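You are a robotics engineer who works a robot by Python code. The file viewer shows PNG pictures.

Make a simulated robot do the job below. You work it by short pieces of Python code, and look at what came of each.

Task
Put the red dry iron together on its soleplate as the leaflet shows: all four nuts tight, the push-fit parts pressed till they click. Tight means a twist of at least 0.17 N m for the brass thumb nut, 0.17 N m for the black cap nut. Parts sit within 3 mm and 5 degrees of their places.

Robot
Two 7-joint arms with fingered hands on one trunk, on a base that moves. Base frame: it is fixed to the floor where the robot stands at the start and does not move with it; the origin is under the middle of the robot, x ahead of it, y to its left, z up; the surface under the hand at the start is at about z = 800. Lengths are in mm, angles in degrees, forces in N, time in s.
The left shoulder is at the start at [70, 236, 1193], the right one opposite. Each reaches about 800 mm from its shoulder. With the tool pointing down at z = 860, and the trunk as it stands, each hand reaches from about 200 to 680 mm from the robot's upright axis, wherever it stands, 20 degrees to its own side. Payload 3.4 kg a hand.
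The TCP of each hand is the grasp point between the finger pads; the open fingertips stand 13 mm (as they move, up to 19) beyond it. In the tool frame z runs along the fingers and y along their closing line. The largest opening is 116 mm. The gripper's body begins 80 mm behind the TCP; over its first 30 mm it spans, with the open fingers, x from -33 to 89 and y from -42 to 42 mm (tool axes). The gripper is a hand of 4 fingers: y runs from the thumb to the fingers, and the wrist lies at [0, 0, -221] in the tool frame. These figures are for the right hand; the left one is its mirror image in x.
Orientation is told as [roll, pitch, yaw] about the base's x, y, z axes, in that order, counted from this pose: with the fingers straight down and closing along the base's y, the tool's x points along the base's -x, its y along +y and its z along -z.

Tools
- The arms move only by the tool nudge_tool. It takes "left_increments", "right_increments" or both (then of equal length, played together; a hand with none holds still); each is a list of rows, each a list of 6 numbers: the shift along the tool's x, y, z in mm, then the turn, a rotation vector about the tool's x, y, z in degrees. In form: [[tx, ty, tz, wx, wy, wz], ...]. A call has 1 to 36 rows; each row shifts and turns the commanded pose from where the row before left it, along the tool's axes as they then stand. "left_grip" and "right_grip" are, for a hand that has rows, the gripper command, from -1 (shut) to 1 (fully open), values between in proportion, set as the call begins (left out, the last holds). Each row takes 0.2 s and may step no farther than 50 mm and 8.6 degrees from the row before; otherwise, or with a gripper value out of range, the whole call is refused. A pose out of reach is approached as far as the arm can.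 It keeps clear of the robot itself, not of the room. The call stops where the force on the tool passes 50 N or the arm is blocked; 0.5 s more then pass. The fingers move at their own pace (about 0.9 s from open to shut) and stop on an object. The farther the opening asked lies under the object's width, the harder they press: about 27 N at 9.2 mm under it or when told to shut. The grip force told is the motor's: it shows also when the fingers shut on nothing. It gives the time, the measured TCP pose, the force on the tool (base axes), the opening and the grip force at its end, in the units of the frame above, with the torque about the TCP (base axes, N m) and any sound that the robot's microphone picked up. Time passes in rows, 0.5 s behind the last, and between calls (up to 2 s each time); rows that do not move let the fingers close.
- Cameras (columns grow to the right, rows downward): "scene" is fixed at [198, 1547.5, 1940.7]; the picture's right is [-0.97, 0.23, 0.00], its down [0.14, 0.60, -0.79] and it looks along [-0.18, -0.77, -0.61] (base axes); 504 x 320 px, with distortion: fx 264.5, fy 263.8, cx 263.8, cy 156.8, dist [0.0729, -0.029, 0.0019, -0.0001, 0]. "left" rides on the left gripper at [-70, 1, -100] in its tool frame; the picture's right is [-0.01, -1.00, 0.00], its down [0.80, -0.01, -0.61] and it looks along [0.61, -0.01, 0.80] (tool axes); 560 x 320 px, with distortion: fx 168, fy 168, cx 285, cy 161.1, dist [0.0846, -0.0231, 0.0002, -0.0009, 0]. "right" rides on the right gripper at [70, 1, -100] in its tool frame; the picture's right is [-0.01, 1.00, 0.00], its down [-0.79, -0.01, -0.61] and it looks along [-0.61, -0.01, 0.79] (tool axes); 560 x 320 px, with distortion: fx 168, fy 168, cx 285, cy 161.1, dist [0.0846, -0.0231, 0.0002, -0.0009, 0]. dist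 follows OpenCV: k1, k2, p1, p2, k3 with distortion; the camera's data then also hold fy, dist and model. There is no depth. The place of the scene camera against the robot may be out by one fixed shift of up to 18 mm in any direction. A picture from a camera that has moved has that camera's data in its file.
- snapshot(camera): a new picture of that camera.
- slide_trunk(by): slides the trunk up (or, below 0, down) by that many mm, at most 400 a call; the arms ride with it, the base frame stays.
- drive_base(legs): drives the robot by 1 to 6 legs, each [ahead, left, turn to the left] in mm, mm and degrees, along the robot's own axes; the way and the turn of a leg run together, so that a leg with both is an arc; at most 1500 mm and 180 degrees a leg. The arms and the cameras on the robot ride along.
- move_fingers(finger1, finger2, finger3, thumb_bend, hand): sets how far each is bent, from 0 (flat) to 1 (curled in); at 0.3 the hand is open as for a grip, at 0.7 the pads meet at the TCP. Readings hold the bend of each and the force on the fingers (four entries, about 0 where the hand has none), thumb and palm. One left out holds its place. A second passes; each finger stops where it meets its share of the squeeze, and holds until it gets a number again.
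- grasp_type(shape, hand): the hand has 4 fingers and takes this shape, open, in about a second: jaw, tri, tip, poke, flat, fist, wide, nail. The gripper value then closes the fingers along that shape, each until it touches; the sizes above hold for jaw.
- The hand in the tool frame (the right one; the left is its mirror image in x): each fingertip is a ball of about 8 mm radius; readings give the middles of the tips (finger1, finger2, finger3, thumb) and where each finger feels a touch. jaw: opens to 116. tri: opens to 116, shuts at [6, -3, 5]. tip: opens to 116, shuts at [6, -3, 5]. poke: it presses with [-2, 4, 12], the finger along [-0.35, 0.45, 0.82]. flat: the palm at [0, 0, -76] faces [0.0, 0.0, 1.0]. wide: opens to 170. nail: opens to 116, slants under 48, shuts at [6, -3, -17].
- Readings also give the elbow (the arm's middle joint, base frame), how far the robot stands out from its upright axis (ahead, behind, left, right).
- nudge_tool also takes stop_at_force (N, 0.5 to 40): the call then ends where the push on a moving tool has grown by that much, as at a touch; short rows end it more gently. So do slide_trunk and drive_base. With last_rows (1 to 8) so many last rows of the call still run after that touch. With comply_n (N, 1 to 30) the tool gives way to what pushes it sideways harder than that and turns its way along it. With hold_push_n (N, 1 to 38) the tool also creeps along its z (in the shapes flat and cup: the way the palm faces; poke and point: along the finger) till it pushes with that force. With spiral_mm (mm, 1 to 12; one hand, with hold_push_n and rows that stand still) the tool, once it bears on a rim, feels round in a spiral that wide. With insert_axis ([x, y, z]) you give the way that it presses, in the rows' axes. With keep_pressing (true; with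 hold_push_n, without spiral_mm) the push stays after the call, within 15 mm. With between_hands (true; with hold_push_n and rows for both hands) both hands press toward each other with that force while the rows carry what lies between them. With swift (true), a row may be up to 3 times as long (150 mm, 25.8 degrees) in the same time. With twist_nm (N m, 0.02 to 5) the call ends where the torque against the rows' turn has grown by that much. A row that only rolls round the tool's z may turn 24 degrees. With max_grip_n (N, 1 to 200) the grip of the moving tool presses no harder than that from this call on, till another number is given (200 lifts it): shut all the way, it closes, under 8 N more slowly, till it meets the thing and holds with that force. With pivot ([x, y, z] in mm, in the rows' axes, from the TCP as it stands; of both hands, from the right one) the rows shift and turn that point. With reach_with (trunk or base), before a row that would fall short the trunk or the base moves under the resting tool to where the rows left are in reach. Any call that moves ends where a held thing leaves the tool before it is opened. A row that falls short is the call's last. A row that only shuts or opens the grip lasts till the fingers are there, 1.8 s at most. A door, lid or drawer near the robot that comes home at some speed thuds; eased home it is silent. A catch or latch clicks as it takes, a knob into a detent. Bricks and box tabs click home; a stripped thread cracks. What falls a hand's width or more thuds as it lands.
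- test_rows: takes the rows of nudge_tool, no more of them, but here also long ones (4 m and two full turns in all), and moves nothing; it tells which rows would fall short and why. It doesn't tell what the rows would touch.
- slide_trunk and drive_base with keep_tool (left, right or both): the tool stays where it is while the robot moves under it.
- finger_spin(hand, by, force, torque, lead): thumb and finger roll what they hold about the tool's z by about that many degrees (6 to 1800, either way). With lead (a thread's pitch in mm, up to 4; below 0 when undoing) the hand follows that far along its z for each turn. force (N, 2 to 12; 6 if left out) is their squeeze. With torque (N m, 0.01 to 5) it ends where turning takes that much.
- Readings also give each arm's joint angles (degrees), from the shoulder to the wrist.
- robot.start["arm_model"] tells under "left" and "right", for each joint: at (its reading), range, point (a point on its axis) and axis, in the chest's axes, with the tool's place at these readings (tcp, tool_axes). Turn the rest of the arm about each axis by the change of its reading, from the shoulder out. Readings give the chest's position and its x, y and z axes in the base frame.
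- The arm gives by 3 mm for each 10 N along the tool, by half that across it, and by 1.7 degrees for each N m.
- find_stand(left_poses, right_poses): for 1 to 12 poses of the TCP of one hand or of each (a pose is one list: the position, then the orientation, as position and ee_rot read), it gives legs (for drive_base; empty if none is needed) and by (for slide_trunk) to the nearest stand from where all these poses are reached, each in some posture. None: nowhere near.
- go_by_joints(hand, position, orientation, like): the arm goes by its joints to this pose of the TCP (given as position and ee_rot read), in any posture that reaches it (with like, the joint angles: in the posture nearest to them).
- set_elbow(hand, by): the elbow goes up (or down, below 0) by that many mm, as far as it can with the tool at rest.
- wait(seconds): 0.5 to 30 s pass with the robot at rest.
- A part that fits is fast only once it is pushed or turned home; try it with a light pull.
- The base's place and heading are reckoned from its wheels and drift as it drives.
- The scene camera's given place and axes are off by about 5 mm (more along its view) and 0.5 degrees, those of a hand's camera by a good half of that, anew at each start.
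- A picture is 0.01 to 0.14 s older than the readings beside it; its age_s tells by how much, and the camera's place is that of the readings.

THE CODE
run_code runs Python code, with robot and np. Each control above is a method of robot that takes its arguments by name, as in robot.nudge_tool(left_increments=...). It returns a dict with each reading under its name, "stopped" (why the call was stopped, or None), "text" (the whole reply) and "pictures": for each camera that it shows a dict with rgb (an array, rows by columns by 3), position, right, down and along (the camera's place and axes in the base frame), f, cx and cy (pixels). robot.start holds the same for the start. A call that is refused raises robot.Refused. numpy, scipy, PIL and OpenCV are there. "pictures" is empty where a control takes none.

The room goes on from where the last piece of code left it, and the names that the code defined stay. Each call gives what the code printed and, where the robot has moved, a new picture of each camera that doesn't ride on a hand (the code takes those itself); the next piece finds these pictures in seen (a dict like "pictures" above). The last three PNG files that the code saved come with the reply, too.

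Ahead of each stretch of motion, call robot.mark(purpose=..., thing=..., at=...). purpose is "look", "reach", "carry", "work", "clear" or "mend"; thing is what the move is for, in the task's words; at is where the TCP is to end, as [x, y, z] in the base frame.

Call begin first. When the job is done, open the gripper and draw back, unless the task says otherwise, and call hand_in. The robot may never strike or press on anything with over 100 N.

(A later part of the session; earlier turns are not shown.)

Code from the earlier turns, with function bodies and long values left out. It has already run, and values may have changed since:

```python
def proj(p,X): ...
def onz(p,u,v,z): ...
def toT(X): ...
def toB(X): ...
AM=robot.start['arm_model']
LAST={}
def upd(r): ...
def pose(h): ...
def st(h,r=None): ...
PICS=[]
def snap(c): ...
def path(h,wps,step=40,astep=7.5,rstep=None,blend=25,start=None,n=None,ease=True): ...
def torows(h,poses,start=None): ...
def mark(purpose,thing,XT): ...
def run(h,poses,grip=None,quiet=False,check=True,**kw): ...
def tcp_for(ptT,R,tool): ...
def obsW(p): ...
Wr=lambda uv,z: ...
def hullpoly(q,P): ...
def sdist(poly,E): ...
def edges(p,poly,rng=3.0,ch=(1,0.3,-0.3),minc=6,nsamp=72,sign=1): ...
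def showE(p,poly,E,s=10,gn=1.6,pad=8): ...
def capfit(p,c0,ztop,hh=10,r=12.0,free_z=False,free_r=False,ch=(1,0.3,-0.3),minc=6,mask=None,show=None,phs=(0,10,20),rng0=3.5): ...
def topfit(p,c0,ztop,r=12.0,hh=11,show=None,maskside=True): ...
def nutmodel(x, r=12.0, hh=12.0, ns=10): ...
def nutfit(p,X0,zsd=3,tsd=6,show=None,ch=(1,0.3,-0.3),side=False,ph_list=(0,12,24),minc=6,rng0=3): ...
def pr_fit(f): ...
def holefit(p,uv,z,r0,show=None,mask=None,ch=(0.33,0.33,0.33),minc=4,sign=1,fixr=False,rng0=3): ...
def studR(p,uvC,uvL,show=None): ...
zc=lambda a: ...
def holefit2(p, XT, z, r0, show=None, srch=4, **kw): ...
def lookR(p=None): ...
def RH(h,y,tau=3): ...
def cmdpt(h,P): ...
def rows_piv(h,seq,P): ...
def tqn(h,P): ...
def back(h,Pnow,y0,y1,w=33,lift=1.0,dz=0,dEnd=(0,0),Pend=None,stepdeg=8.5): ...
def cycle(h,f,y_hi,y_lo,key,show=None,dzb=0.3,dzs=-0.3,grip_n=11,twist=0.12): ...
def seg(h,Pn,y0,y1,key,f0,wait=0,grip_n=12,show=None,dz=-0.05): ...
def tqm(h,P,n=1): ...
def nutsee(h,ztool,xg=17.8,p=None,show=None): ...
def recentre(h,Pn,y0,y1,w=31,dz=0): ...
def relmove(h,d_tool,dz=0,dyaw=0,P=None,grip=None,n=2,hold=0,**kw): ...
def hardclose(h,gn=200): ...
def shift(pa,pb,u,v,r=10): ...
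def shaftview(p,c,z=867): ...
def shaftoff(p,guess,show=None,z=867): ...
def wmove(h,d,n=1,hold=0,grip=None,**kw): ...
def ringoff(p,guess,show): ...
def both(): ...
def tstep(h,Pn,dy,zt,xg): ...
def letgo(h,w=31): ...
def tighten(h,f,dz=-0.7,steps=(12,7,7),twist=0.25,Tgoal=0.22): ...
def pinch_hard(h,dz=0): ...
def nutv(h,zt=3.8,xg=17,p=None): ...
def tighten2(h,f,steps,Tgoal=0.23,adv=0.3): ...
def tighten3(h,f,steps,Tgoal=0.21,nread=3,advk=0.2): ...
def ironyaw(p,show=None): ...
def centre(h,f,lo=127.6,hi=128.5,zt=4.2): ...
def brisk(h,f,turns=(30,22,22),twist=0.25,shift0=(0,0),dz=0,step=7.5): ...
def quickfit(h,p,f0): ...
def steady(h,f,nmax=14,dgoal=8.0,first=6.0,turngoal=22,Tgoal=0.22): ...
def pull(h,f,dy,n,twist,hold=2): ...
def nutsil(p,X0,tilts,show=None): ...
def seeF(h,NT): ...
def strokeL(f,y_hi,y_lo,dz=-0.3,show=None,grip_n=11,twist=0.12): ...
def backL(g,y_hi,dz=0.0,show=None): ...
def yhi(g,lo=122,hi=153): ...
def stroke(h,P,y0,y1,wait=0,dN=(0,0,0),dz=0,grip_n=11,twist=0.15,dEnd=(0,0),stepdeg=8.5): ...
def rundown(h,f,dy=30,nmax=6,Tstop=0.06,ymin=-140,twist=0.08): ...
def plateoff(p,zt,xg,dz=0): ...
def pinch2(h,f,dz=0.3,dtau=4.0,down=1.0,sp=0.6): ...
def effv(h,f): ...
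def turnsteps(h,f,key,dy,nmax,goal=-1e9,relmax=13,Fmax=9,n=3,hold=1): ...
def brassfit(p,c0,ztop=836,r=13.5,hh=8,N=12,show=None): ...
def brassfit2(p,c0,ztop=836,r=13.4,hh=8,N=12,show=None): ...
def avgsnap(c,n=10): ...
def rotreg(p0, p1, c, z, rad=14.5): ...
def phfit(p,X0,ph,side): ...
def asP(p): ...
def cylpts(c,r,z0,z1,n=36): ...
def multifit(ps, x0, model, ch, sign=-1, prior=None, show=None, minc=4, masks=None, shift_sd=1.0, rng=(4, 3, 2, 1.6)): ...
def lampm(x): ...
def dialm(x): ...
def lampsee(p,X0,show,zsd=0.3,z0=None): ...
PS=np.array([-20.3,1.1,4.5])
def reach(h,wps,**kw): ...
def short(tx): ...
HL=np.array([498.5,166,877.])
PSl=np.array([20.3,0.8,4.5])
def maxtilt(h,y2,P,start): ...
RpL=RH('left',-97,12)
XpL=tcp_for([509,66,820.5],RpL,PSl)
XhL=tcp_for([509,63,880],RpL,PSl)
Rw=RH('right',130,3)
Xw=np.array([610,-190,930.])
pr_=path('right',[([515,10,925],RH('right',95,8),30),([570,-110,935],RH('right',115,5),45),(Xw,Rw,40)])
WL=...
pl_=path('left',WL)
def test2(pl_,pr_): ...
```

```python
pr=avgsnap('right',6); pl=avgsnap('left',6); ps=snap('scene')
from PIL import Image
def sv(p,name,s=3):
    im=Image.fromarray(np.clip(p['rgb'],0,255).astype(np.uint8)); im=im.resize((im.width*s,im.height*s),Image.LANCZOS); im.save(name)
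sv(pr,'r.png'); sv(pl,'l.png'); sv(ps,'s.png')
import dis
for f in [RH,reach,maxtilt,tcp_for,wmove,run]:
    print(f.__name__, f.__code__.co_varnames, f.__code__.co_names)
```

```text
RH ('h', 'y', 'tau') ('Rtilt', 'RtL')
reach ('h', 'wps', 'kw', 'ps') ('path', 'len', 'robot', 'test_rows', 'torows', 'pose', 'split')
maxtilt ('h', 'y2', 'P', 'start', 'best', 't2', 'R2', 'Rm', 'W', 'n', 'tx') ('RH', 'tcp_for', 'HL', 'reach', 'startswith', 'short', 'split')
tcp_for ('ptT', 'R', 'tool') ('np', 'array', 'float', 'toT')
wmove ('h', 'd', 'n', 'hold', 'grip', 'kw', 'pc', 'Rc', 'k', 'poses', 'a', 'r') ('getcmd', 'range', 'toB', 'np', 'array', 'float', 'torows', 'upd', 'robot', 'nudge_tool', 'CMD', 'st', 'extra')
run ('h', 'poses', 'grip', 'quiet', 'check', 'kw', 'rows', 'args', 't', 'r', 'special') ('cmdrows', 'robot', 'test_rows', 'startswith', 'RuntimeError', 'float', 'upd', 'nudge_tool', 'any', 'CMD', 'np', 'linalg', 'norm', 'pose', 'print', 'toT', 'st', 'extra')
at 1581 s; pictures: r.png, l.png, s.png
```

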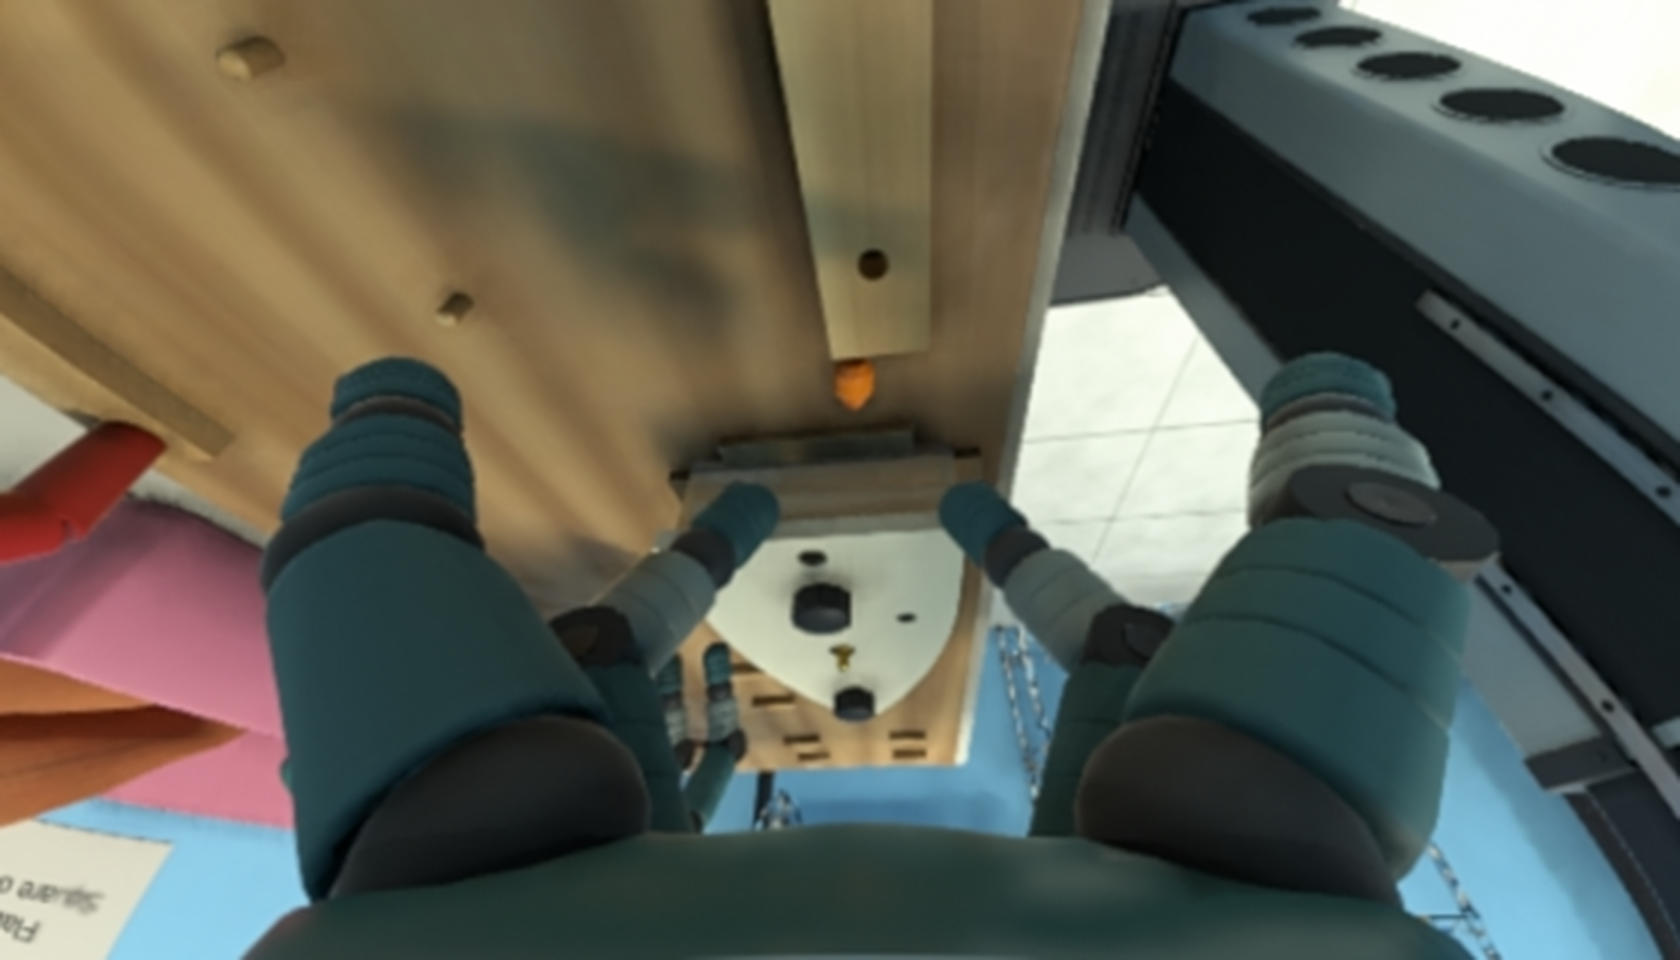

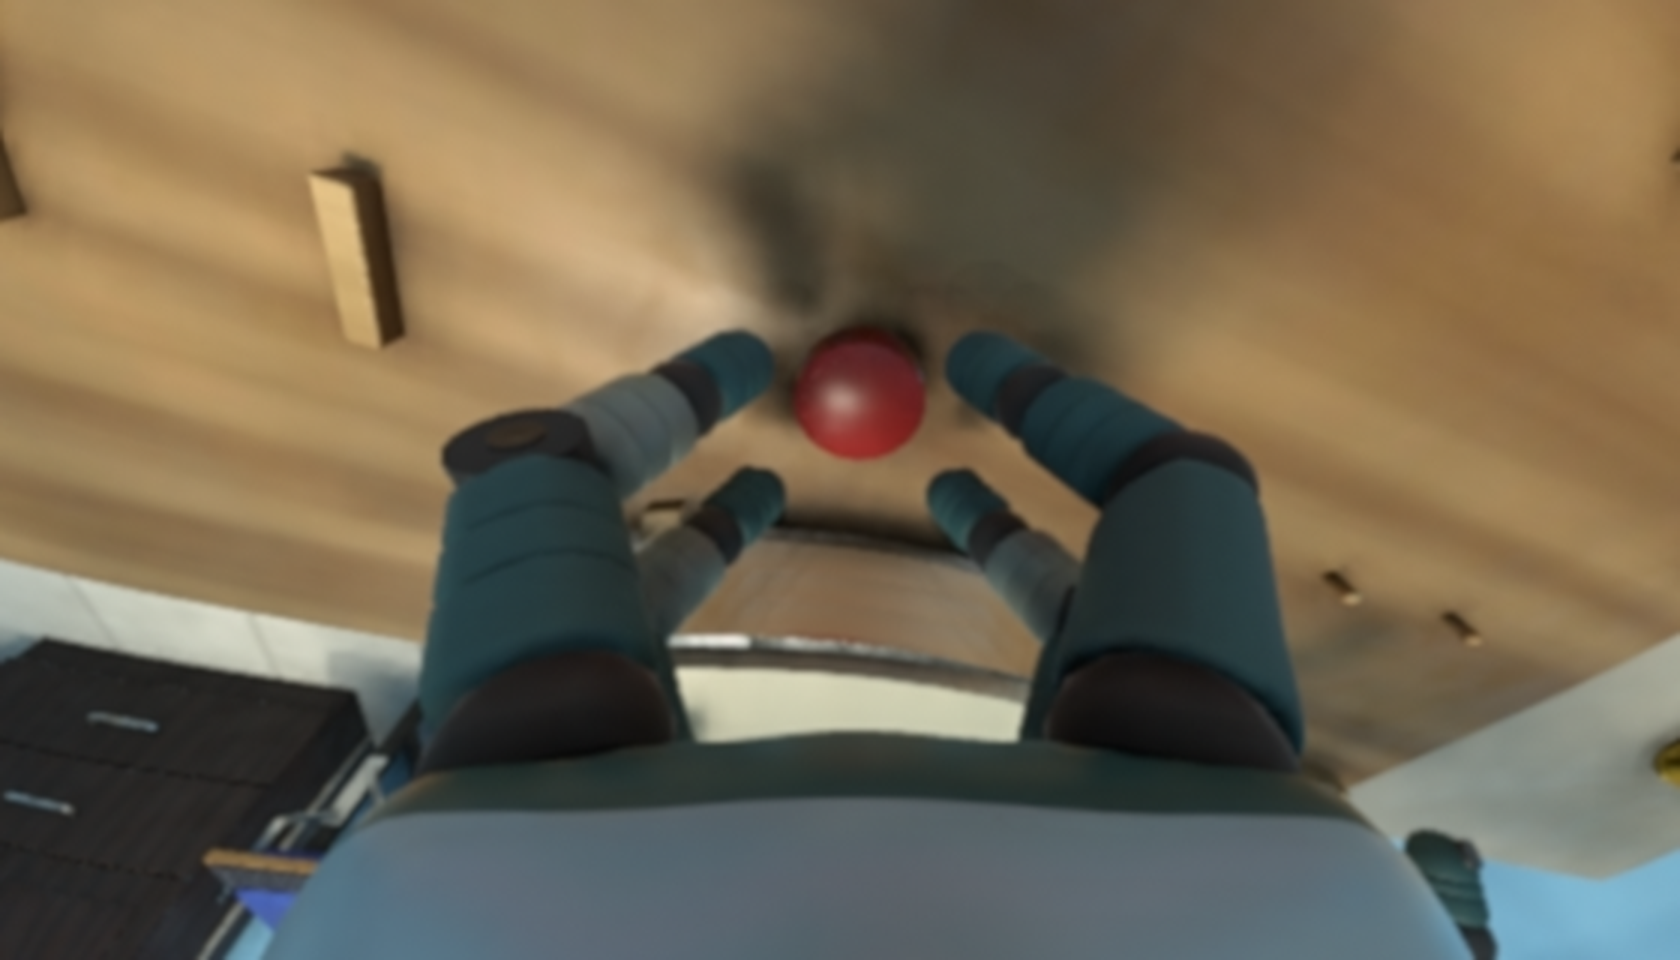

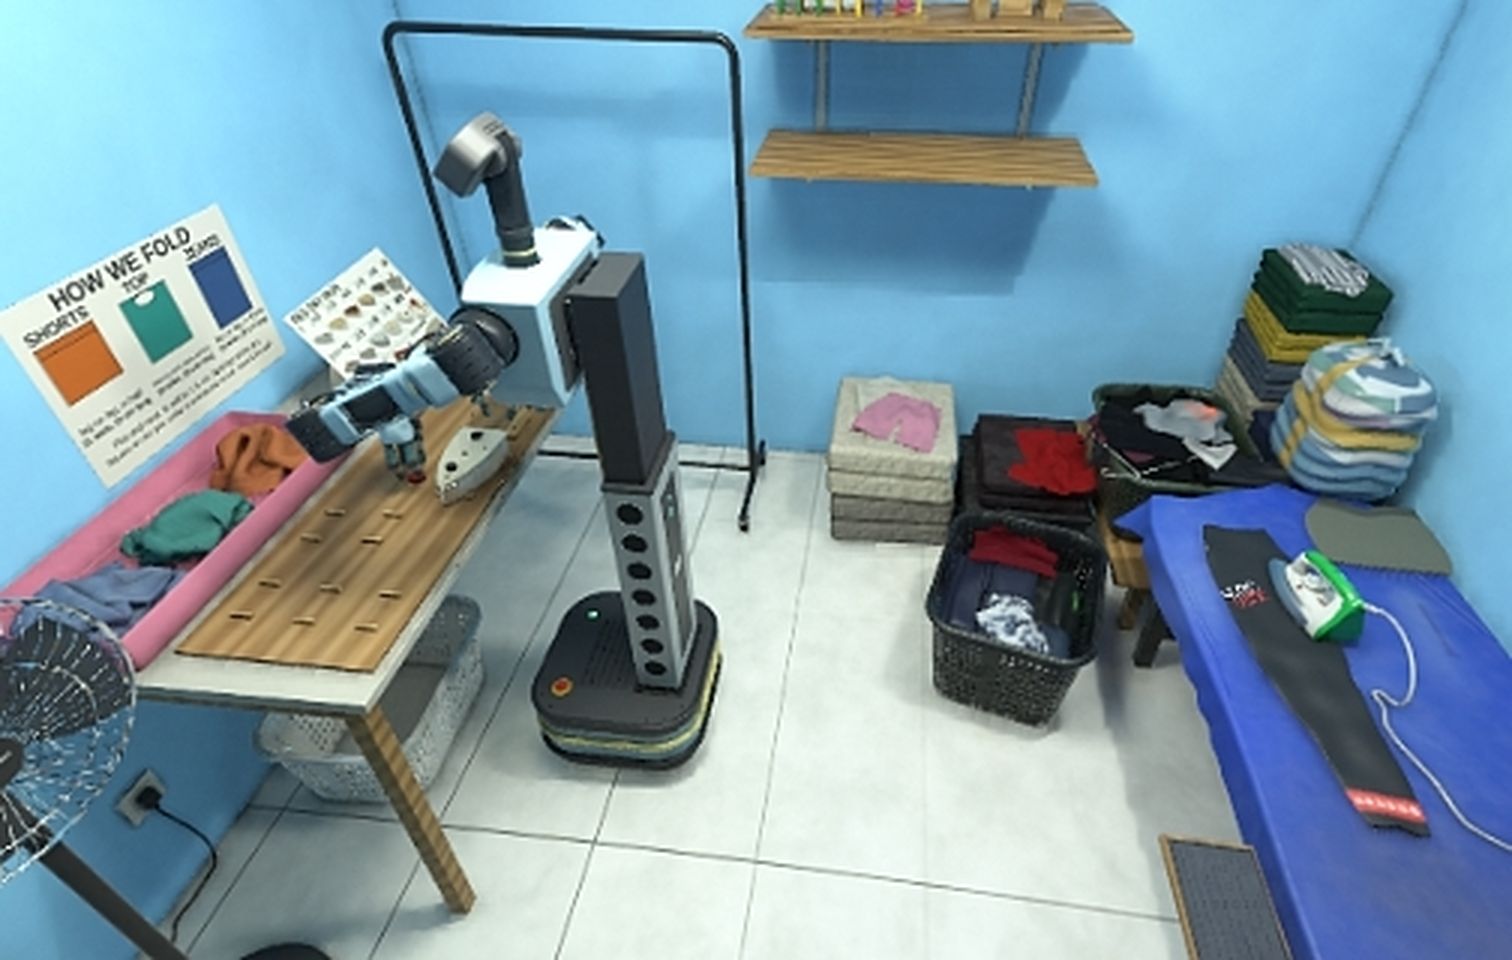

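```python
from scipy.spatial.transform import Rotation as Rot
print(HL, PS)
R_down=np.array([[-1,0,0],[0,1,0],[0,0,-1.]])
def eerot(R):
    return Rot.from_matrix(R@R_down.T).as_euler('xyz',degrees=True)
p0,Rn=pose('right')
print(eerot(Rn), LAST['right']['ee_rot'] if 'right' in LAST and isinstance(LAST['right'],dict) and 'ee_rot' in LAST['right'] else list(LAST.keys()))
for psi in [60,75,83,95,110,130,160,200,230,250,270,290]:
    out=[]
    for tau in [-60,-68,-77]:
        R=RH('right',psi,tau)
        X=tcp_for((498.5,166,876),R,PS)
        try:
            r=robot.find_stand(right_poses=[list(toB(X))+list(eerot(R))])
            out.append((tau,r.get('legs'),r.get('by')) if r is not None else (tau,None))
        except Exception as e: out.append((tau,str(e)[:80]))
    print(psi,out)
```

```text
[498.5 166.  877. ] [-20.3   1.1   4.5]
[  0.2 -13.1  62.5] ['stopped', 'clock', 'left_position', 'left_ee_rot', 'left_force', 'left_torque', 'left_grip_width', 'left_finger_force', 'left_shape', 'left_bend', 'left_finger forces', 'left_fingertips', 'left_joint angles', 'left_elbow', 'right_position', 'right_ee_rot', 'right_force', 'right_torque', 'right_grip_width', 'right_finger_force', 'right_shape', 'right_bend', 'right_finger forces', 'right_fingertips', 'right_joint angles', 'right_elbow', 'trunk travel left (down, up)', 'robot x, y, heading', 'stands out', 'chest position', 'chest axes', 'arm_model', "right joints allow a turn about the tool's z of", "left joints allow a turn about the tool's z of", 'left_mean force', 'left_touch', 'right_mean force', 'left hand out of reach, approached as far as the arm can', 'stopped in row 4 (left hand)', 'stopped in row 9 (left hand)', 'stopped in row 6 (left hand)', 'stopped in row 5 (left hand)', 'stopped in row 11 (left hand)',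 'stopped in row 3 (left hand)', 'the left tool went since the first touch', 'stopped in row 10 (right hand)', 'stopped in row 4 (right hand)', 'fingers rolled', 'strokes', 'stopped in row 6 (right hand)', 'stopped in row 9 (right hand)', 'stopped in row 8 (right hand)', 'stopped in row 7 (right hand)', 'stopped in row 5 (right hand)', 'stopped in row 19 (right hand)', 'heard', 'stopped in row 7 (left hand)', 'stopped in row 11 (right hand)', 'left_still pressing with', 'stopped in row 12 (right hand)', 'stopped in row 13 (right hand)', 'right_touch', 'stopped in row 2 (right hand)', 'stopped in row 2 (left hand)', 'stopped in row 20 (left hand)']
60 [(-60, [], -200.0), (-68, [[75.0, 75.0, 0.0]], 0.0), (-77, [[75.0, 75.0, 0.0]], -100.0)]
75 [(-60, [[0.0, 75.0, 0.0]], 0.0), (-68, [[75.0, 75.0, 0.0]], 0.0), (-77, [[0.0, 75.0, 0.0]], -100.0)]
83 [(-60, [], -100.0), (-68, [[75.0, 75.0, 0.0]], 0.0), (-77, [[0.0, 75.0, 0.0]], -100.0)]
95 [(-60, [], -100.0), (-68, [[0.0, 75.0, 0.0]], 0.0), (-77, [[0.0, 150.0, 0.0]], 0.0)]
110 [(-60, [[0.0, 75.0, 0.0]], 0.0), (-68, [[0.0, 75.0, 0.0]], 0.0), (-77, [[0.0, 150.0, 0.0]], 0.0)]
130 [(-60, [[0.0, 75.0, 0.0]], 0.0), (-68, [[-75.0, 75.0, 0.0]], 0.0), (-77, [[0.0, 75.0, 0.0]], -100.0)]
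160 [(-60, [], 0.0), (-68, [], 0.0), (-77, [], 0.0)]
200 [(-60, [], 0.0), (-68, [], 0.0), (-77, [], 0.0)]
230 [(-60, [], 0.0), (-68, [], 0.0), (-77, [], 0.0)]
250 [(-60, [], 0.0), (-68, [], 0.0), (-77, [], 0.0)]
270 [(-60, [], 0.0), (-68, [], 0.0), (-77, [], 0.0)]
290 [(-60, [], 0.0), (-68, [], 0.0), (-77, [], 0.0)]
at 1581 s; pictures: scene
```

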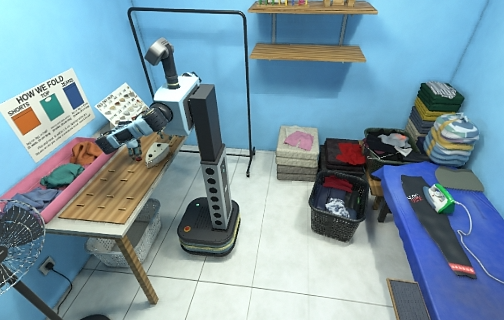

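```python
am=robot.start['arm_model']['right']
print({k:(v if k not in ('joints',) else '...') for k,v in am.items()} if isinstance(am,dict) else am)
try:
    for j in am['joints']: print(j)
except Exception as e: print(e)
print(LAST['trunk travel left (down, up)'], LAST['robot x, y, heading'], LAST['right_elbow'], LAST['chest position'])
import time
def trial(psi,tau,sh):
    R1=RH('right',83,13); X1=tcp_for((509,64,819.5),R1,PS)
    Rm=RH('right',(83+psi)/2,-25); 
    R2=RH('right',psi,tau); P=np.array([498.5,166,876.])-np.array(sh)
    X2=tcp_for(P+[0,0,25],R2,PS); X3=tcp_for(P,R2,PS)
    Xm=tcp_for((np.array([509,64,900.])+P+[0,0,30])/2+[0,0,10],Rm,PS)
    return reach('right',[(Xm,Rm,40),(X2,R2,40),(X3,R2,40)])
t0=time.time(); print(trial(120,-75,(0,0,0))); print(time.time()-t0)
print(trial(120,-75,(0,150,0)))
```

```text
{'at': [73.25, 28.69, -59.05, 104.6, -99.68, 115.14, 159.71], 'range': [[-66.0, 170.0], [-23.0, 147.0], [-147.0, 147.0], [2.0, 144.0], [-164.0, 164.0], [-115.0, 115.0], [-172.0, 172.0]], 'point': [[66.5, -169.8, 0.2], [66.5, -236.7, 0.2], [135.4, -276.1, -20.4], [311.9, -346.4, -57.6], [369.5, -271.8, -20.4], [433.8, -96.7, 67.7], [434.1, -96.6, 12.7]], 'axis': [[0.0, -1.0, -0.0005], [-0.2853, 0.0005, -0.9584], [0.8408, -0.4799, -0.2505], [0.0081, -0.4516, 0.8922], [0.3118, 0.8489, 0.4268], [-0.9379, 0.3468, -0.0045], [0.0049, 0.0005, -1.0]], 'slides': [False, False, False, False, False, False, False], 'tcp': [434.9, -96.5, -153.7], 'tool_axes': [[-1.0, 0.0, -0.0049], [0.0, 1.0, 0.0005], [0.0049, 0.0005, -1.0]]}
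'joints'
[-774.0, 166.0] [295.3, 114.3, -20.4] [252.9, -387.7, 1181.2] [300.1, 114.3, 1267.8]
(14, 'right hand would fall short: row 12, 13, 14 (row 12: joint 2, 6 at its end (1 is at the shoulder); short by 10.0 mm and 7.0 degrees; no clear posture reaches the last pose from here; it does with the base -71.0 mm ahead and 71.0 to the left and the trunk moved by -300.0; it does with the tool turned')
0.3348398208618164
(14, 'right hand would fall short: row 14 (row 14: joint 3, 6 at its end (1 is at the shoulder); short by 17.0 mm and 1.0 degrees; another posture of the arm reaches the last pose; with reach_with the robot looks for a place from which the rows are in reach)')
at 1581 s; pictures: scene
```

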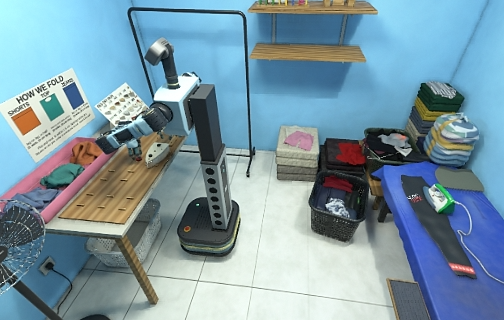

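```python
def trial2(psi,tau,sh,tm=-10):
    P=np.array([498.5,166,876.])-np.array(sh)
    Rm=RH('right',(83+psi)/2,0); Rm2=RH('right',psi,tm)
    R2=RH('right',psi,tau)
    X2=tcp_for(P+[0,0,25],R2,PS); X3=tcp_for(P,R2,PS)
    Xm=tcp_for((np.array([509,64,900.])+P+[0,0,30])/2+[10,0,10],Rm,PS)
    Xm2=tcp_for(P+[0,0,35],Rm2,PS)
    n,tx=reach('right',[(Xm,Rm,40),(Xm2,Rm2,40),(X2,R2,40),(X3,R2,40)])
    return n,tx
for psi in [110,130,150,170,190,210,230,250,270]:
    n,tx=trial2(psi,-75,(0,0,0)); print(psi,n,tx[:330])
```

```text
110 15 right hand would fall short: row 13, 14, 15 (row 13: joint 2, 6 at its end (1 is at the shoulder); short by 2.0 mm and 7.0 degrees; no clear posture reaches the last pose from here; it does with the base 0.0 mm ahead and 100.0 to the left and the trunk moved by -150.0; it does with the tool turned b
130 17 right hand would fall short: row 14, 15, 16, 17 (row 14: joint 2, 6 at its end (1 is at the shoulder); short by 1.0 mm and 4.0 degrees; no clear posture reaches the last pose from here; it does with the base -71.0 mm ahead and 71.0 to the left and the trunk moved by -150.0; it does with the tool tur
150 20 right hand would fall short: row 14, 15, 16, 17, 18, 19, 20 (row 14: the arm would meet the robot's body; short by 2.0 mm and 6.0 degrees; another posture of the arm reaches the last pose; with reach_with the robot looks for a place from which the rows are in reach)
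170 22 right hand would fall short: row 16, 17, 18, 19, 20, 21, 22 (row 16: the arm would meet the robot's body; short by 3.0 mm and 7.0 degrees; another posture of the arm reaches the last pose; with reach_with the robot looks for a place from which the rows are in reach)
190 25 right hand would fall short: row 19, 20, 21, 22, 23, 24, 25 (row 19: the arm would meet the robot's body; short by 2.0 mm and 7.0 degrees; another posture of the arm reaches the last pose; with reach_with the robot looks for a place from which the rows are in reach)
210 28 right hand would fall short: row 22, 23, 24, 25, 26, 27, 28 (row 22: joint 4, 5 at its end (1 is at the shoulder); short by 3.0 mm and 7.0 degrees; another posture of the arm reaches the last pose; with reach_with the robot looks for a place from which the rows are in reach)
230 30 right hand would fall short: row 24, 25, 26, 27, 28, 29, 30 (row 24: joint 4 at its end (1 is at the shoulder); short by 4.0 mm and 7.0 degrees; another posture of the arm reaches the last pose; with reach_with the robot looks for a place from which the rows are in reach)
250 33 every row is in reach
270 35 every row is in reach
at 1581 s; pictures: scene
```

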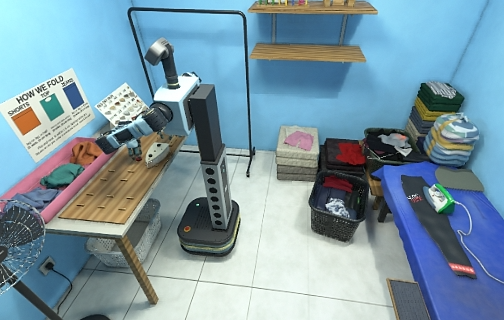

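```python
for dz in [0,50,100,150]:
    for psi in [200,210,220,230,240]:
        n,tx=trial2(psi,-76,(0,0,dz)); print(dz,psi,n,tx[:150])
# finger outline in tool plane x=-20
p=pr
pc,Rc=pose('right')
def backplane(p,px,py,xt):
    X1=np.array(onz(p,px,py,900.)); C=np.array(p['position'])
    return X1,C
print(onz(pr,250,170,880), pr['position'])
print(LAST['right_fingertips'],LAST['right_bend'])
```

```text
0 200 26 right hand would fall short: row 20, 21, 22, 23, 24, 25, 26 (row 20: the arm would meet the robot's body; short by 2.0 mm and 7.0 degrees; another pos
0 210 28 right hand would fall short: row 22, 23, 24, 25, 26, 27, 28 (row 22: joint 4, 5 at its end (1 is at the shoulder); short by 3.0 mm and 7.0 degrees; an
0 220 29 right hand would fall short: row 23, 24, 25, 26, 27, 28, 29 (row 23: joint 4, 5 at its end (1 is at the shoulder); short by 3.0 mm and 7.0 degrees; an
0 230 30 right hand would fall short: row 24, 25, 26, 27, 28, 29, 30 (row 24: joint 4 at its end (1 is at the shoulder); short by 4.0 mm and 7.0 degrees; anoth
0 240 32 right hand would fall short: row 26, 27, 28 (row 26: joint 4 at its end (1 is at the shoulder); short by 4.0 mm and 7.0 degrees; another posture of th
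50 200 26 right hand would fall short: row 21, 22, 23, 24, 25, 26 (row 21: joint 3, 5 at its end (1 is at the shoulder); short by 2.0 mm and 7.0 degrees; anothe
50 210 28 right hand would fall short: row 22, 23, 24, 25, 26, 27, 28 (row 22: joint 3, 5 at its end (1 is at the shoulder); short by 3.0 mm and 7.0 degrees; an
50 220 29 right hand would fall short: row 22, 23, 24, 25, 26, 27, 28, 29 (row 22: joint 5 at its end (1 is at the shoulder); short by 1.0 mm and 3.0 degrees; a
50 230 30 right hand would fall short: row 23, 24, 25, 26, 27, 28, 29, 30 (row 23: joint 5 at its end (1 is at the shoulder); short by 1.0 mm and 3.0 degrees; a
50 240 32 right hand would fall short: row 26 (row 26: joint 5 at its end (1 is at the shoulder); short by 2.0 mm and 7.0 degrees; another posture of the arm re
100 200 26 right hand would fall short: row 20, 21, 22, 23, 24, 25, 26 (row 20: joint 3, 5 at its end (1 is at the shoulder); short by 2.0 mm and 6.0 degrees; an
100 210 28 right hand would fall short: row 21, 22, 23, 24, 25, 26, 27, 28 (row 21: joint 3, 5 at its end (1 is at the shoulder); short by 3.0 mm and 4.0 degrees
100 220 29 right hand would fall short: row 22, 23, 24, 25, 26, 27, 28, 29 (row 22: joint 5 at its end (1 is at the shoulder); short by 2.0 mm and 7.0 degrees; a
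100 230 30 right hand would fall short: row 23, 24, 25, 26, 27, 28, 29, 30 (row 23: joint 5 at its end (1 is at the shoulder); short by 2.0 mm and 6.0 degrees; a
100 240 32 right hand would fall short: row 25 (row 25: joint 5 at its end (1 is at the shoulder); short by 1.0 mm and 3.0 degrees; another posture of the arm re
150 200 26 right hand would fall short: row 19, 20, 21, 22, 23, 24, 25, 26 (row 19: joint 3, 5 at its end (1 is at the shoulder); short by 2.0 mm and 3.0 degrees
150 210 28 right hand would fall short: row 21, 22, 23, 24, 25, 26, 27, 28 (row 21: joint 3, 5 at its end (1 is at the shoulder); short by 3.0 mm and 8.0 degrees
150 220 29 right hand would fall short: row 22, 23, 24, 25, 26, 27, 28, 29 (row 22: joint 5 at its end (1 is at the shoulder); short by 2.0 mm and 7.0 degrees; a
150 230 30 right hand would fall short: row 23, 24, 25, 26, 27, 28, 29, 30 (row 23: joint 5 at its end (1 is at the shoulder); short by 2.0 mm and 7.0 degrees; a
150 240 32 right hand would fall short: row 25, 26, 27 (row 25: joint 5 at its end (1 is at the shoulder); short by 2.0 mm and 7.0 degrees; another posture of th
[ 526.7 -128.4  880. ] [ 444.  -219.5  968.5]
[[19.1, 86.9, -6.0], [-18.8, 27.4, 4.7], [-19.2, -27.9, 4.4], [19.3, -84.8, -5.7]] [0.08, 0.56, 0.56, 0.12]
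at 1581 s; pictures: scene
```

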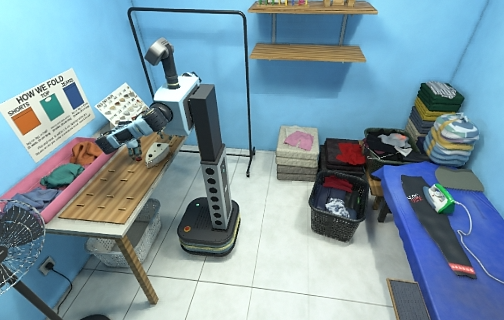

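```python
pc,Rc=pose('right')
print(pc, toT(pc))
def bp(p,px,py,xt=-19):
    C=np.array(p['position'],float); X=np.array(onz(p,px,py,800.),float)
    Ct=Rc.T@(C-pc); Xt=Rc.T@(X-pc)
    s=(xt-Ct[0])/(Xt[0]-Ct[0]); return (Ct+s*(Xt-Ct)).round(1)
for q in [(748,508),(700,555),(595,635),(972,508),(1015,553),(1125,635),(660,690),(605,600),(690,635)]:
    print(q,bp(pr,q[0]/3-0.33,q[1]/3-0.33))
def trial3(psi,tau,sh,pm=262):
    P=np.array([498.5,166,876.])-np.array(sh)
    Rm=RH('right',(83+pm)/2,0); Rm2=RH('right',pm,-10); Rm3=RH('right',pm,tau+10)
    R2=RH('right',psi,tau)
    X2=tcp_for(P+[0,0,25],R2,PS); X3=tcp_for(P,R2,PS)
    Xm=tcp_for((np.array([509,64,900.])+P+[0,0,30])/2+[10,0,10],Rm,PS)
    Xm2=tcp_for(P+[0,0,35],Rm2,PS); Xm3=tcp_for(P+[0,0,35],Rm3,PS)
    n,tx=reach('right',[(Xm,Rm,40),(Xm2,Rm2,40),(Xm3,Rm3,40),(X2,R2,40),(X3,R2,40)],astep=8.4)
    return n,tx
for psi in [210,220,230,240]:
    try:
        n,tx=trial3(psi,-76,(0,0,0)); print(psi,n,tx[:200])
    except Exception as e: print(psi,e)
```

```text
[ 488.5 -139.2  886.5] [506.4  39.8 886.5]
(748, 508) [-19.  -28.    6.6]
(700, 555) [-19.  -36.7 -11.3]
(595, 635) [-19.  -52.4 -34.1]
(972, 508) [-19.   33.7   6. ]
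(1015, 553) [-19.   41.  -11.3]
(1125, 635) [-19.   57.3 -34.7]
(660, 690) [-19.  -35.1 -46.7]
(605, 600) [-19.  -54.1 -24.9]
(690, 635) [-19.  -32.9 -34.6]
210 36 every row is in reach
220 35 every row is in reach
230 34 every row is in reach
240 33 every row is in reach
at 1581 s; pictures: scene
```

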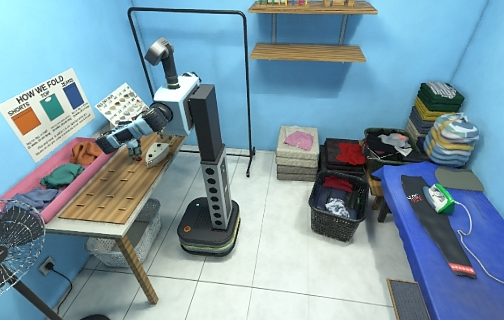

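```python
import cv2
from scipy.optimize import least_squares
from scipy.spatial import ConvexHull
from scipy.ndimage import gaussian_filter, map_coordinates
def lamp_pts(S,d,rh=7.2):
    # S shoulder centre (T), d unit peg direction (T)
    d=np.array(d,float); d/=np.linalg.norm(d)
    a=np.cross(d,[0.13,0.2,0.97] if abs(d[2])<0.8 else [1,0,0]); a/=np.linalg.norm(a); b=np.cross(d,a)
    th=np.linspace(0,2*np.pi,24,endpoint=False)
    ring=lambda s,r: np.array(S)+s*d+r*(np.cos(th)[:,None]*a+np.sin(th)[:,None]*b)
    head=np.vstack([ring(0,rh),ring(-9.7,rh),ring(-12.5,rh-2.8)])
    peg=np.vstack([ring(0,4.2),ring(5,4.2),ring(7,2.5)])
    return head,peg
def pxs(p,PT): return np.array([proj(p,toB(x)) for x in PT])[:,:2]
def lamp_mask(p,S,d,box,ss=6):
    x0,y0,x1,y1=box; M=np.zeros(((y1-y0)*ss,(x1-x0)*ss),np.uint8)
    for PT in lamp_pts(S,d):
        q=pxs(p,PT); q=(q-[x0,y0]+0.5)*ss-0.5
        cv2.fillConvexPoly(M,cv2.convexHull((q*16).astype(np.int32)),255,cv2.LINE_AA,4)
    return cv2.resize(M.astype(np.float32)/255,(x1-x0,y1-y0),interpolation=cv2.INTER_AREA)
def lamp_show(p,S,d,name,half=22,s=16,extra_pts=()):
    c=pxs(p,[S])[0]; x0,y0=int(c[0]-half),int(c[1]-half)
    im=np.clip(p['rgb'][y0:y0+2*half,x0:x0+2*half].astype(float)*1.3,0,255).astype(np.uint8)
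    im=cv2.resize(im,None,fx=s,fy=s,interpolation=cv2.INTER_CUBIC); im0=im.copy()
    for PT in lamp_pts(S,d):
        q=(pxs(p,PT)-[x0,y0]+0.5)*s-0.5
        cv2.polylines(im,[cv2.convexHull(q.astype(np.int32))],True,(0,255,255),1,cv2.LINE_AA)
    for X in extra_pts:
        q=(pxs(p,[X])[0]-[x0,y0]+0.5)*s-0.5; cv2.drawMarker(im,tuple(int(k) for k in q),(255,255,255),cv2.MARKER_CROSS,14,1)
    Image.fromarray(np.hstack([im0,im])).save(name)
hd=lambda a: np.array([np.cos(np.radians(a)),np.sin(np.radians(a)),0])
print(proj(pr,toB(np.array([509,68,819.2]))))
lamp_show(pr,np.array([509.4,71.5,819.2]),hd(83),'a.png')
```

```text
[283.9 126.4]
at 1581 s; pictures: a.png
```

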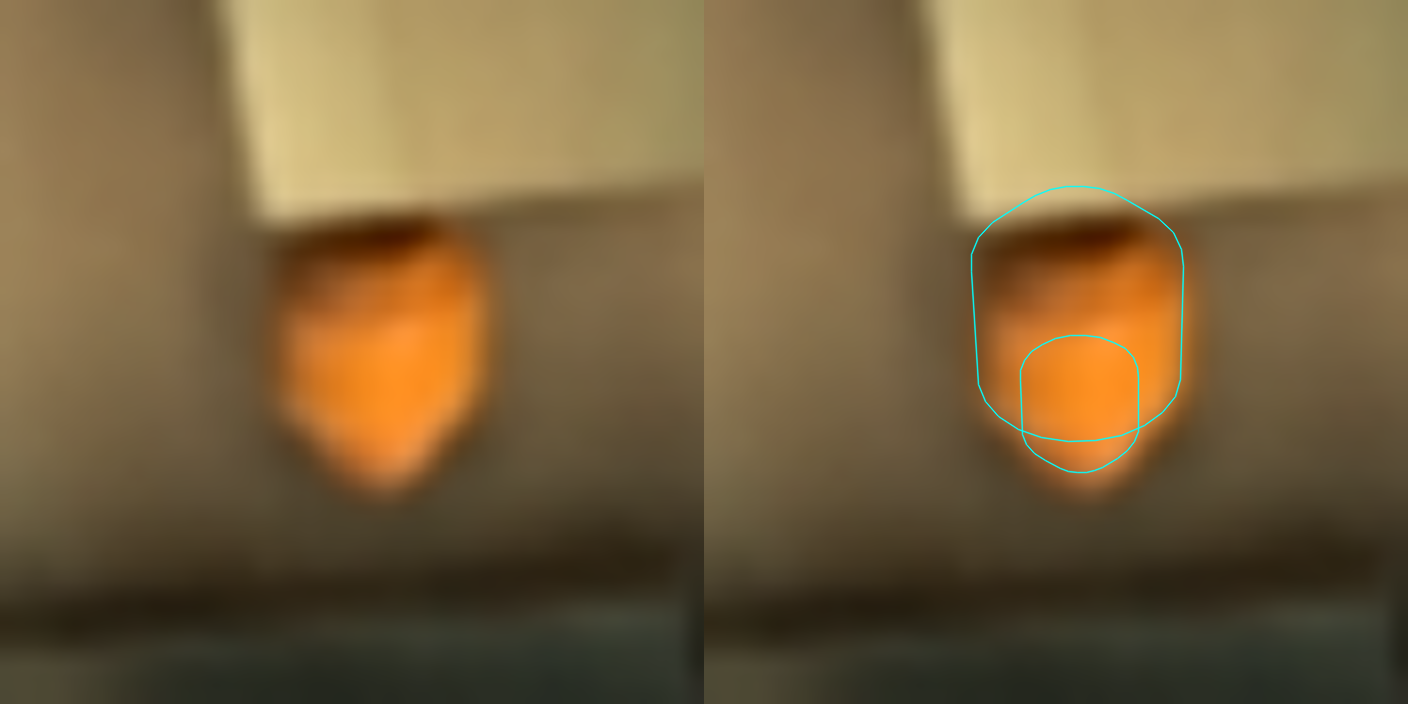

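```python
print(type(PICS),len(PICS))
p=PICS[-1] if isinstance(PICS,list) else None
print([k for k in p.keys()] if p is not None else list(PICS.keys())[-5:])
for i,p in list(enumerate(PICS))[-30:]:
    try:
        print(i,p.get('cam'),p.get('t'),np.round(toT(np.array(p['position'])),0),np.round(proj(p,toB(np.array([509,68,819.2]))),0))
    except Exception as e: print(i,e)
```

```text
<class 'list'> 766
['position', 'right', 'down', 'along', 'f', 'cx', 'cy', 'fy', 'dist', 'model', 'age_s', 'rgb', 'cam', 'id']
736 left None [529. 308. 979.] [254. 209.]
737 left None [539. 309. 979.] [280. 211.]
738 left None [549. 307. 980.] [295. 210.]
739 left None [556. 306. 979.] [311. 209.]
740 left None [564. 302. 979.] [327. 208.]
741 left None [570. 297. 979.] [344. 202.]
742 left None [577. 291. 978.] [363. 197.]
743 left None [583. 284. 979.] [385. 187.]
744 left None [585. 274. 979.] [406. 172.]
745 left None [588. 276. 995.] [399. 165.]
746 right None [555.  36. 982.] [252.  93.]
747 left None [567.  81. 988.] [359.  21.]
748 left None [567.  83. 976.] [366.  21.]
749 left None [567.  83. 976.] [367.  22.]
750 left None [567.  83. 974.] [368.  21.]
751 left None [562.  88. 980.] [361.  29.]
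752 left None [559.  84. 978.] [358.  22.]
753 left None [552.  84. 978.] [352.   8.]
754 left None [ 552.   81. 1000.] [342.  13.]
755 right None [ 639.  -48. 1002.] [198. 156.]
756 left None [710. 250. 952.] [353. 241.]
757 right None [553.  26. 956.] [231.  92.]
758 right None [555.  25. 935.] [223. 103.]
759 right None [556.  24. 936.] [224. 105.]
760 right None [556.  25. 937.] [224. 105.]
761 right None [556.  24. 940.] [225. 103.]
762 right None [ 566.  102. 1006.] [318.  87.]
763 right None [ 566.  102. 1006.] [318.  87.]
764 right None [493. -51. 968.] [284. 126.]
765 scene None [-354. 1519. 1941.] [168. 148.]
at 1581 s; pictures: none, as the robot has not moved
```

```python
lamp_show(PICS[763],np.array([509.4,71.5,819.2]),hd(83),'a.png')
# strip end line in both pictures
def line_show(p,name,c,half=40,s=9):
    c=pxs(p,[c])[0]; x0,y0=int(c[0]-half),int(c[1]-half)
    im=np.clip(p['rgb'][y0:y0+2*half,x0:x0+2*half].astype(float)*1.3,0,255).astype(np.uint8)
    im=cv2.resize(im,None,fx=s,fy=s,interpolation=cv2.INTER_CUBIC)
    for z,col in ((825,(255,255,255)),(812,(0,255,0))):
        q=(pxs(p,[[481,20,z],[481,55,z],[517,55,z],[517,20,z]])-[x0,y0]+0.5)*s-0.5
        cv2.polylines(im,[q.astype(np.int32)],False,col,1,cv2.LINE_AA)
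    return im
Image.fromarray(np.hstack([line_show(PICS[763],'',[505,60,819]),line_show(PICS[764],'',[505,60,819])])).save('b.png')
```

```text
at 1581 s; pictures: a.png, b.png
```

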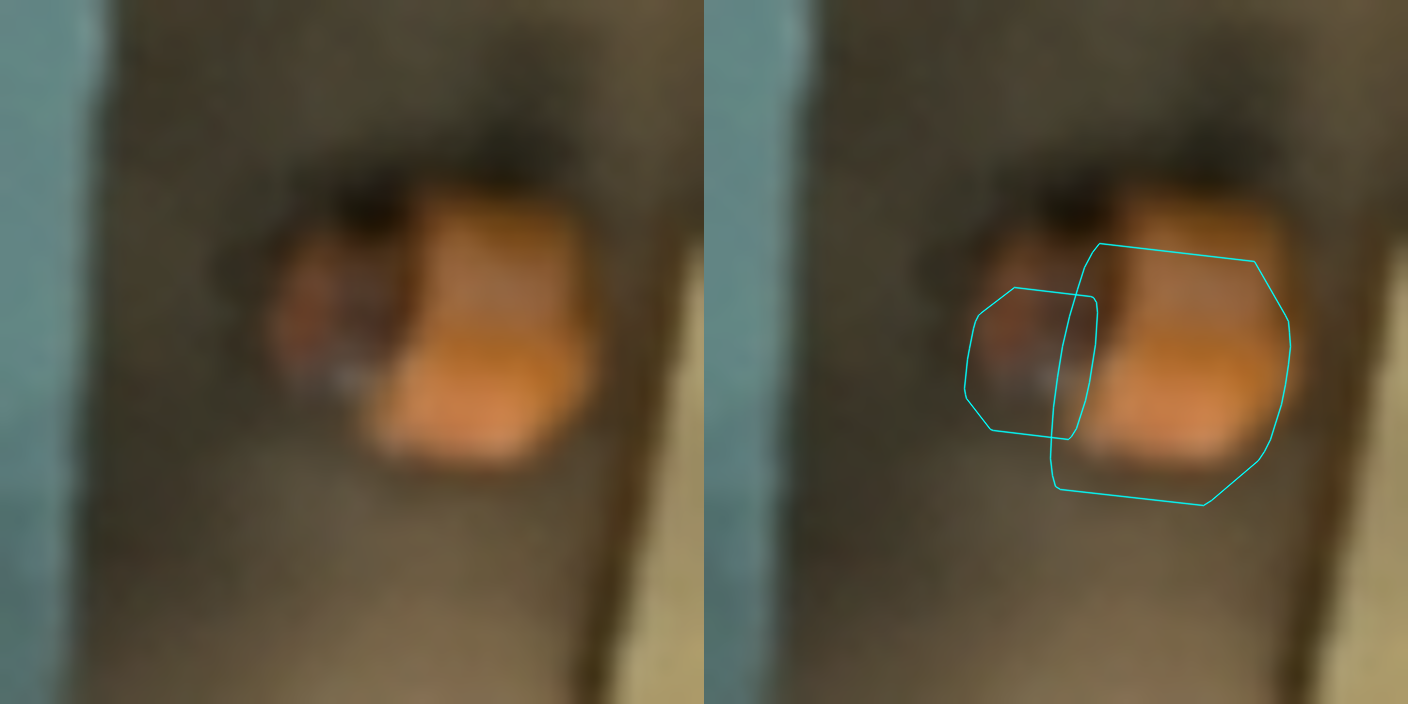

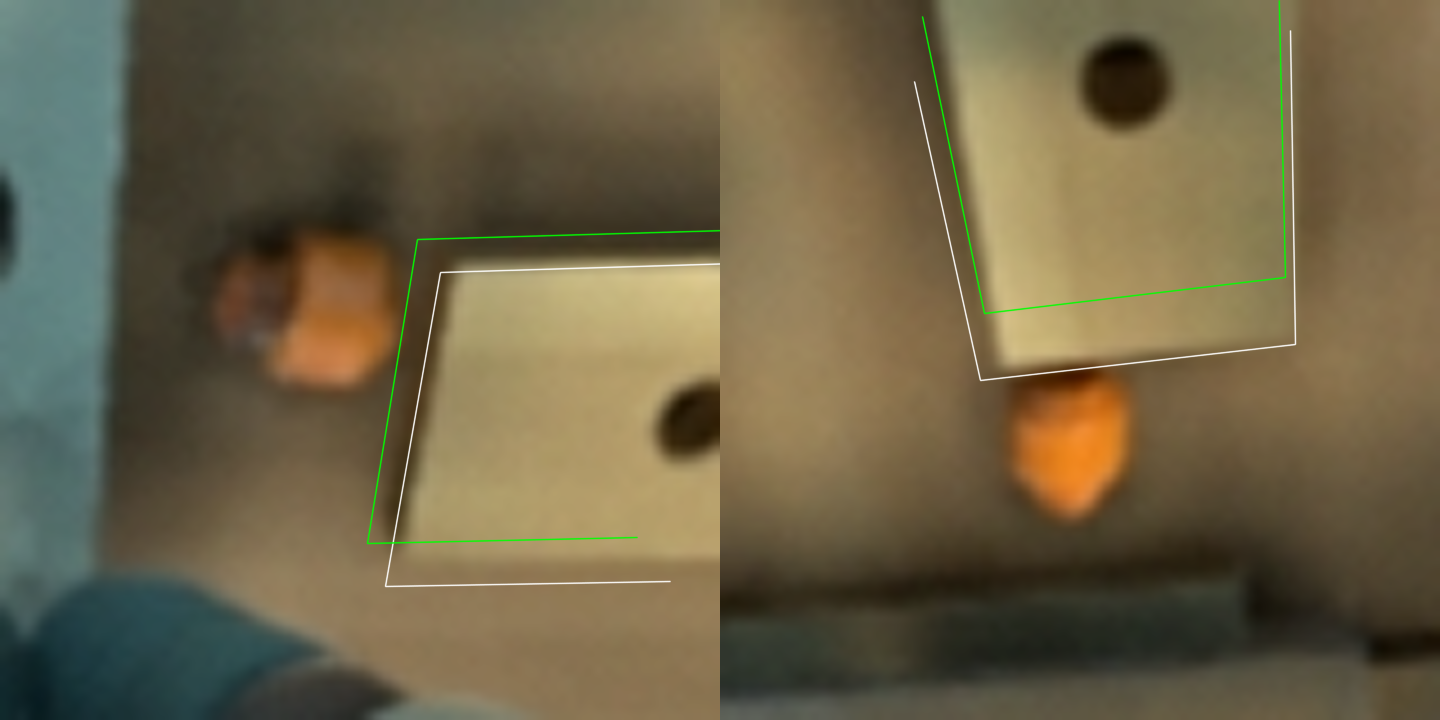

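```python
h='right'
R1=RH('right',83,13)
X=tcp_for((508.5,66.5,836),R1,PS)
mark('mend','orange lamp',tcp_for((508.5,66.5,820.5),R1,PS))
r=run(h,path(h,[(X,R1,14)],n=6),max_grip_n=200)
r=robot.move_fingers(finger2=0.615,finger3=0.615,hand='right'); upd(r); print(r['right_fingertips'],r['right_bend']); st(h,r)
p=avgsnap('right',6); sv(p,'r.png')
pc,Rc=pose(h); Pn=toT(pc+Rc@PS); print(Pn)
lamp_show(p,np.array([509.2,72,819.3]),hd(83),'a.png',half=30,s=12,extra_pts=[Pn])
```

```text
right t 1582.8 T [505.7  43.7 838. ] rpyT [  0.2 -13.1  83. ] F [-0.4  0.   0.8] Tq [0.0, 0.0, 0.01] w 155.5 ff 0.0 [0.1, 0.0, 0.0, 0.0, 0.0, 0.0] q [30.0, 67.0, -78.0, 132.0, -133.0, 62.0, 75.0] stopped None
[[19.1, 86.9, -6.0], [-19.6, 22.3, 4.1], [-18.8, -20.8, 4.5], [19.3, -84.8, -5.7]] [0.08, 0.61, 0.61, 0.12]
right t 1583.7 T [505.7  43.7 838. ] rpyT [  0.2 -13.1  82.9] F [-0.  -0.4 -0.6] Tq [-0.01, -0.01, 0.01] w 155.5 ff 0.1 [0.0, 0.1, 0.0, 0.1, 0.0, 0.0] q [30.0, 67.0, -78.0, 132.0, -133.0, 62.0, 75.0] stopped None
[507.1  64.5 838.2]
at 1584 s; pictures: scene, r.png, a.png
```

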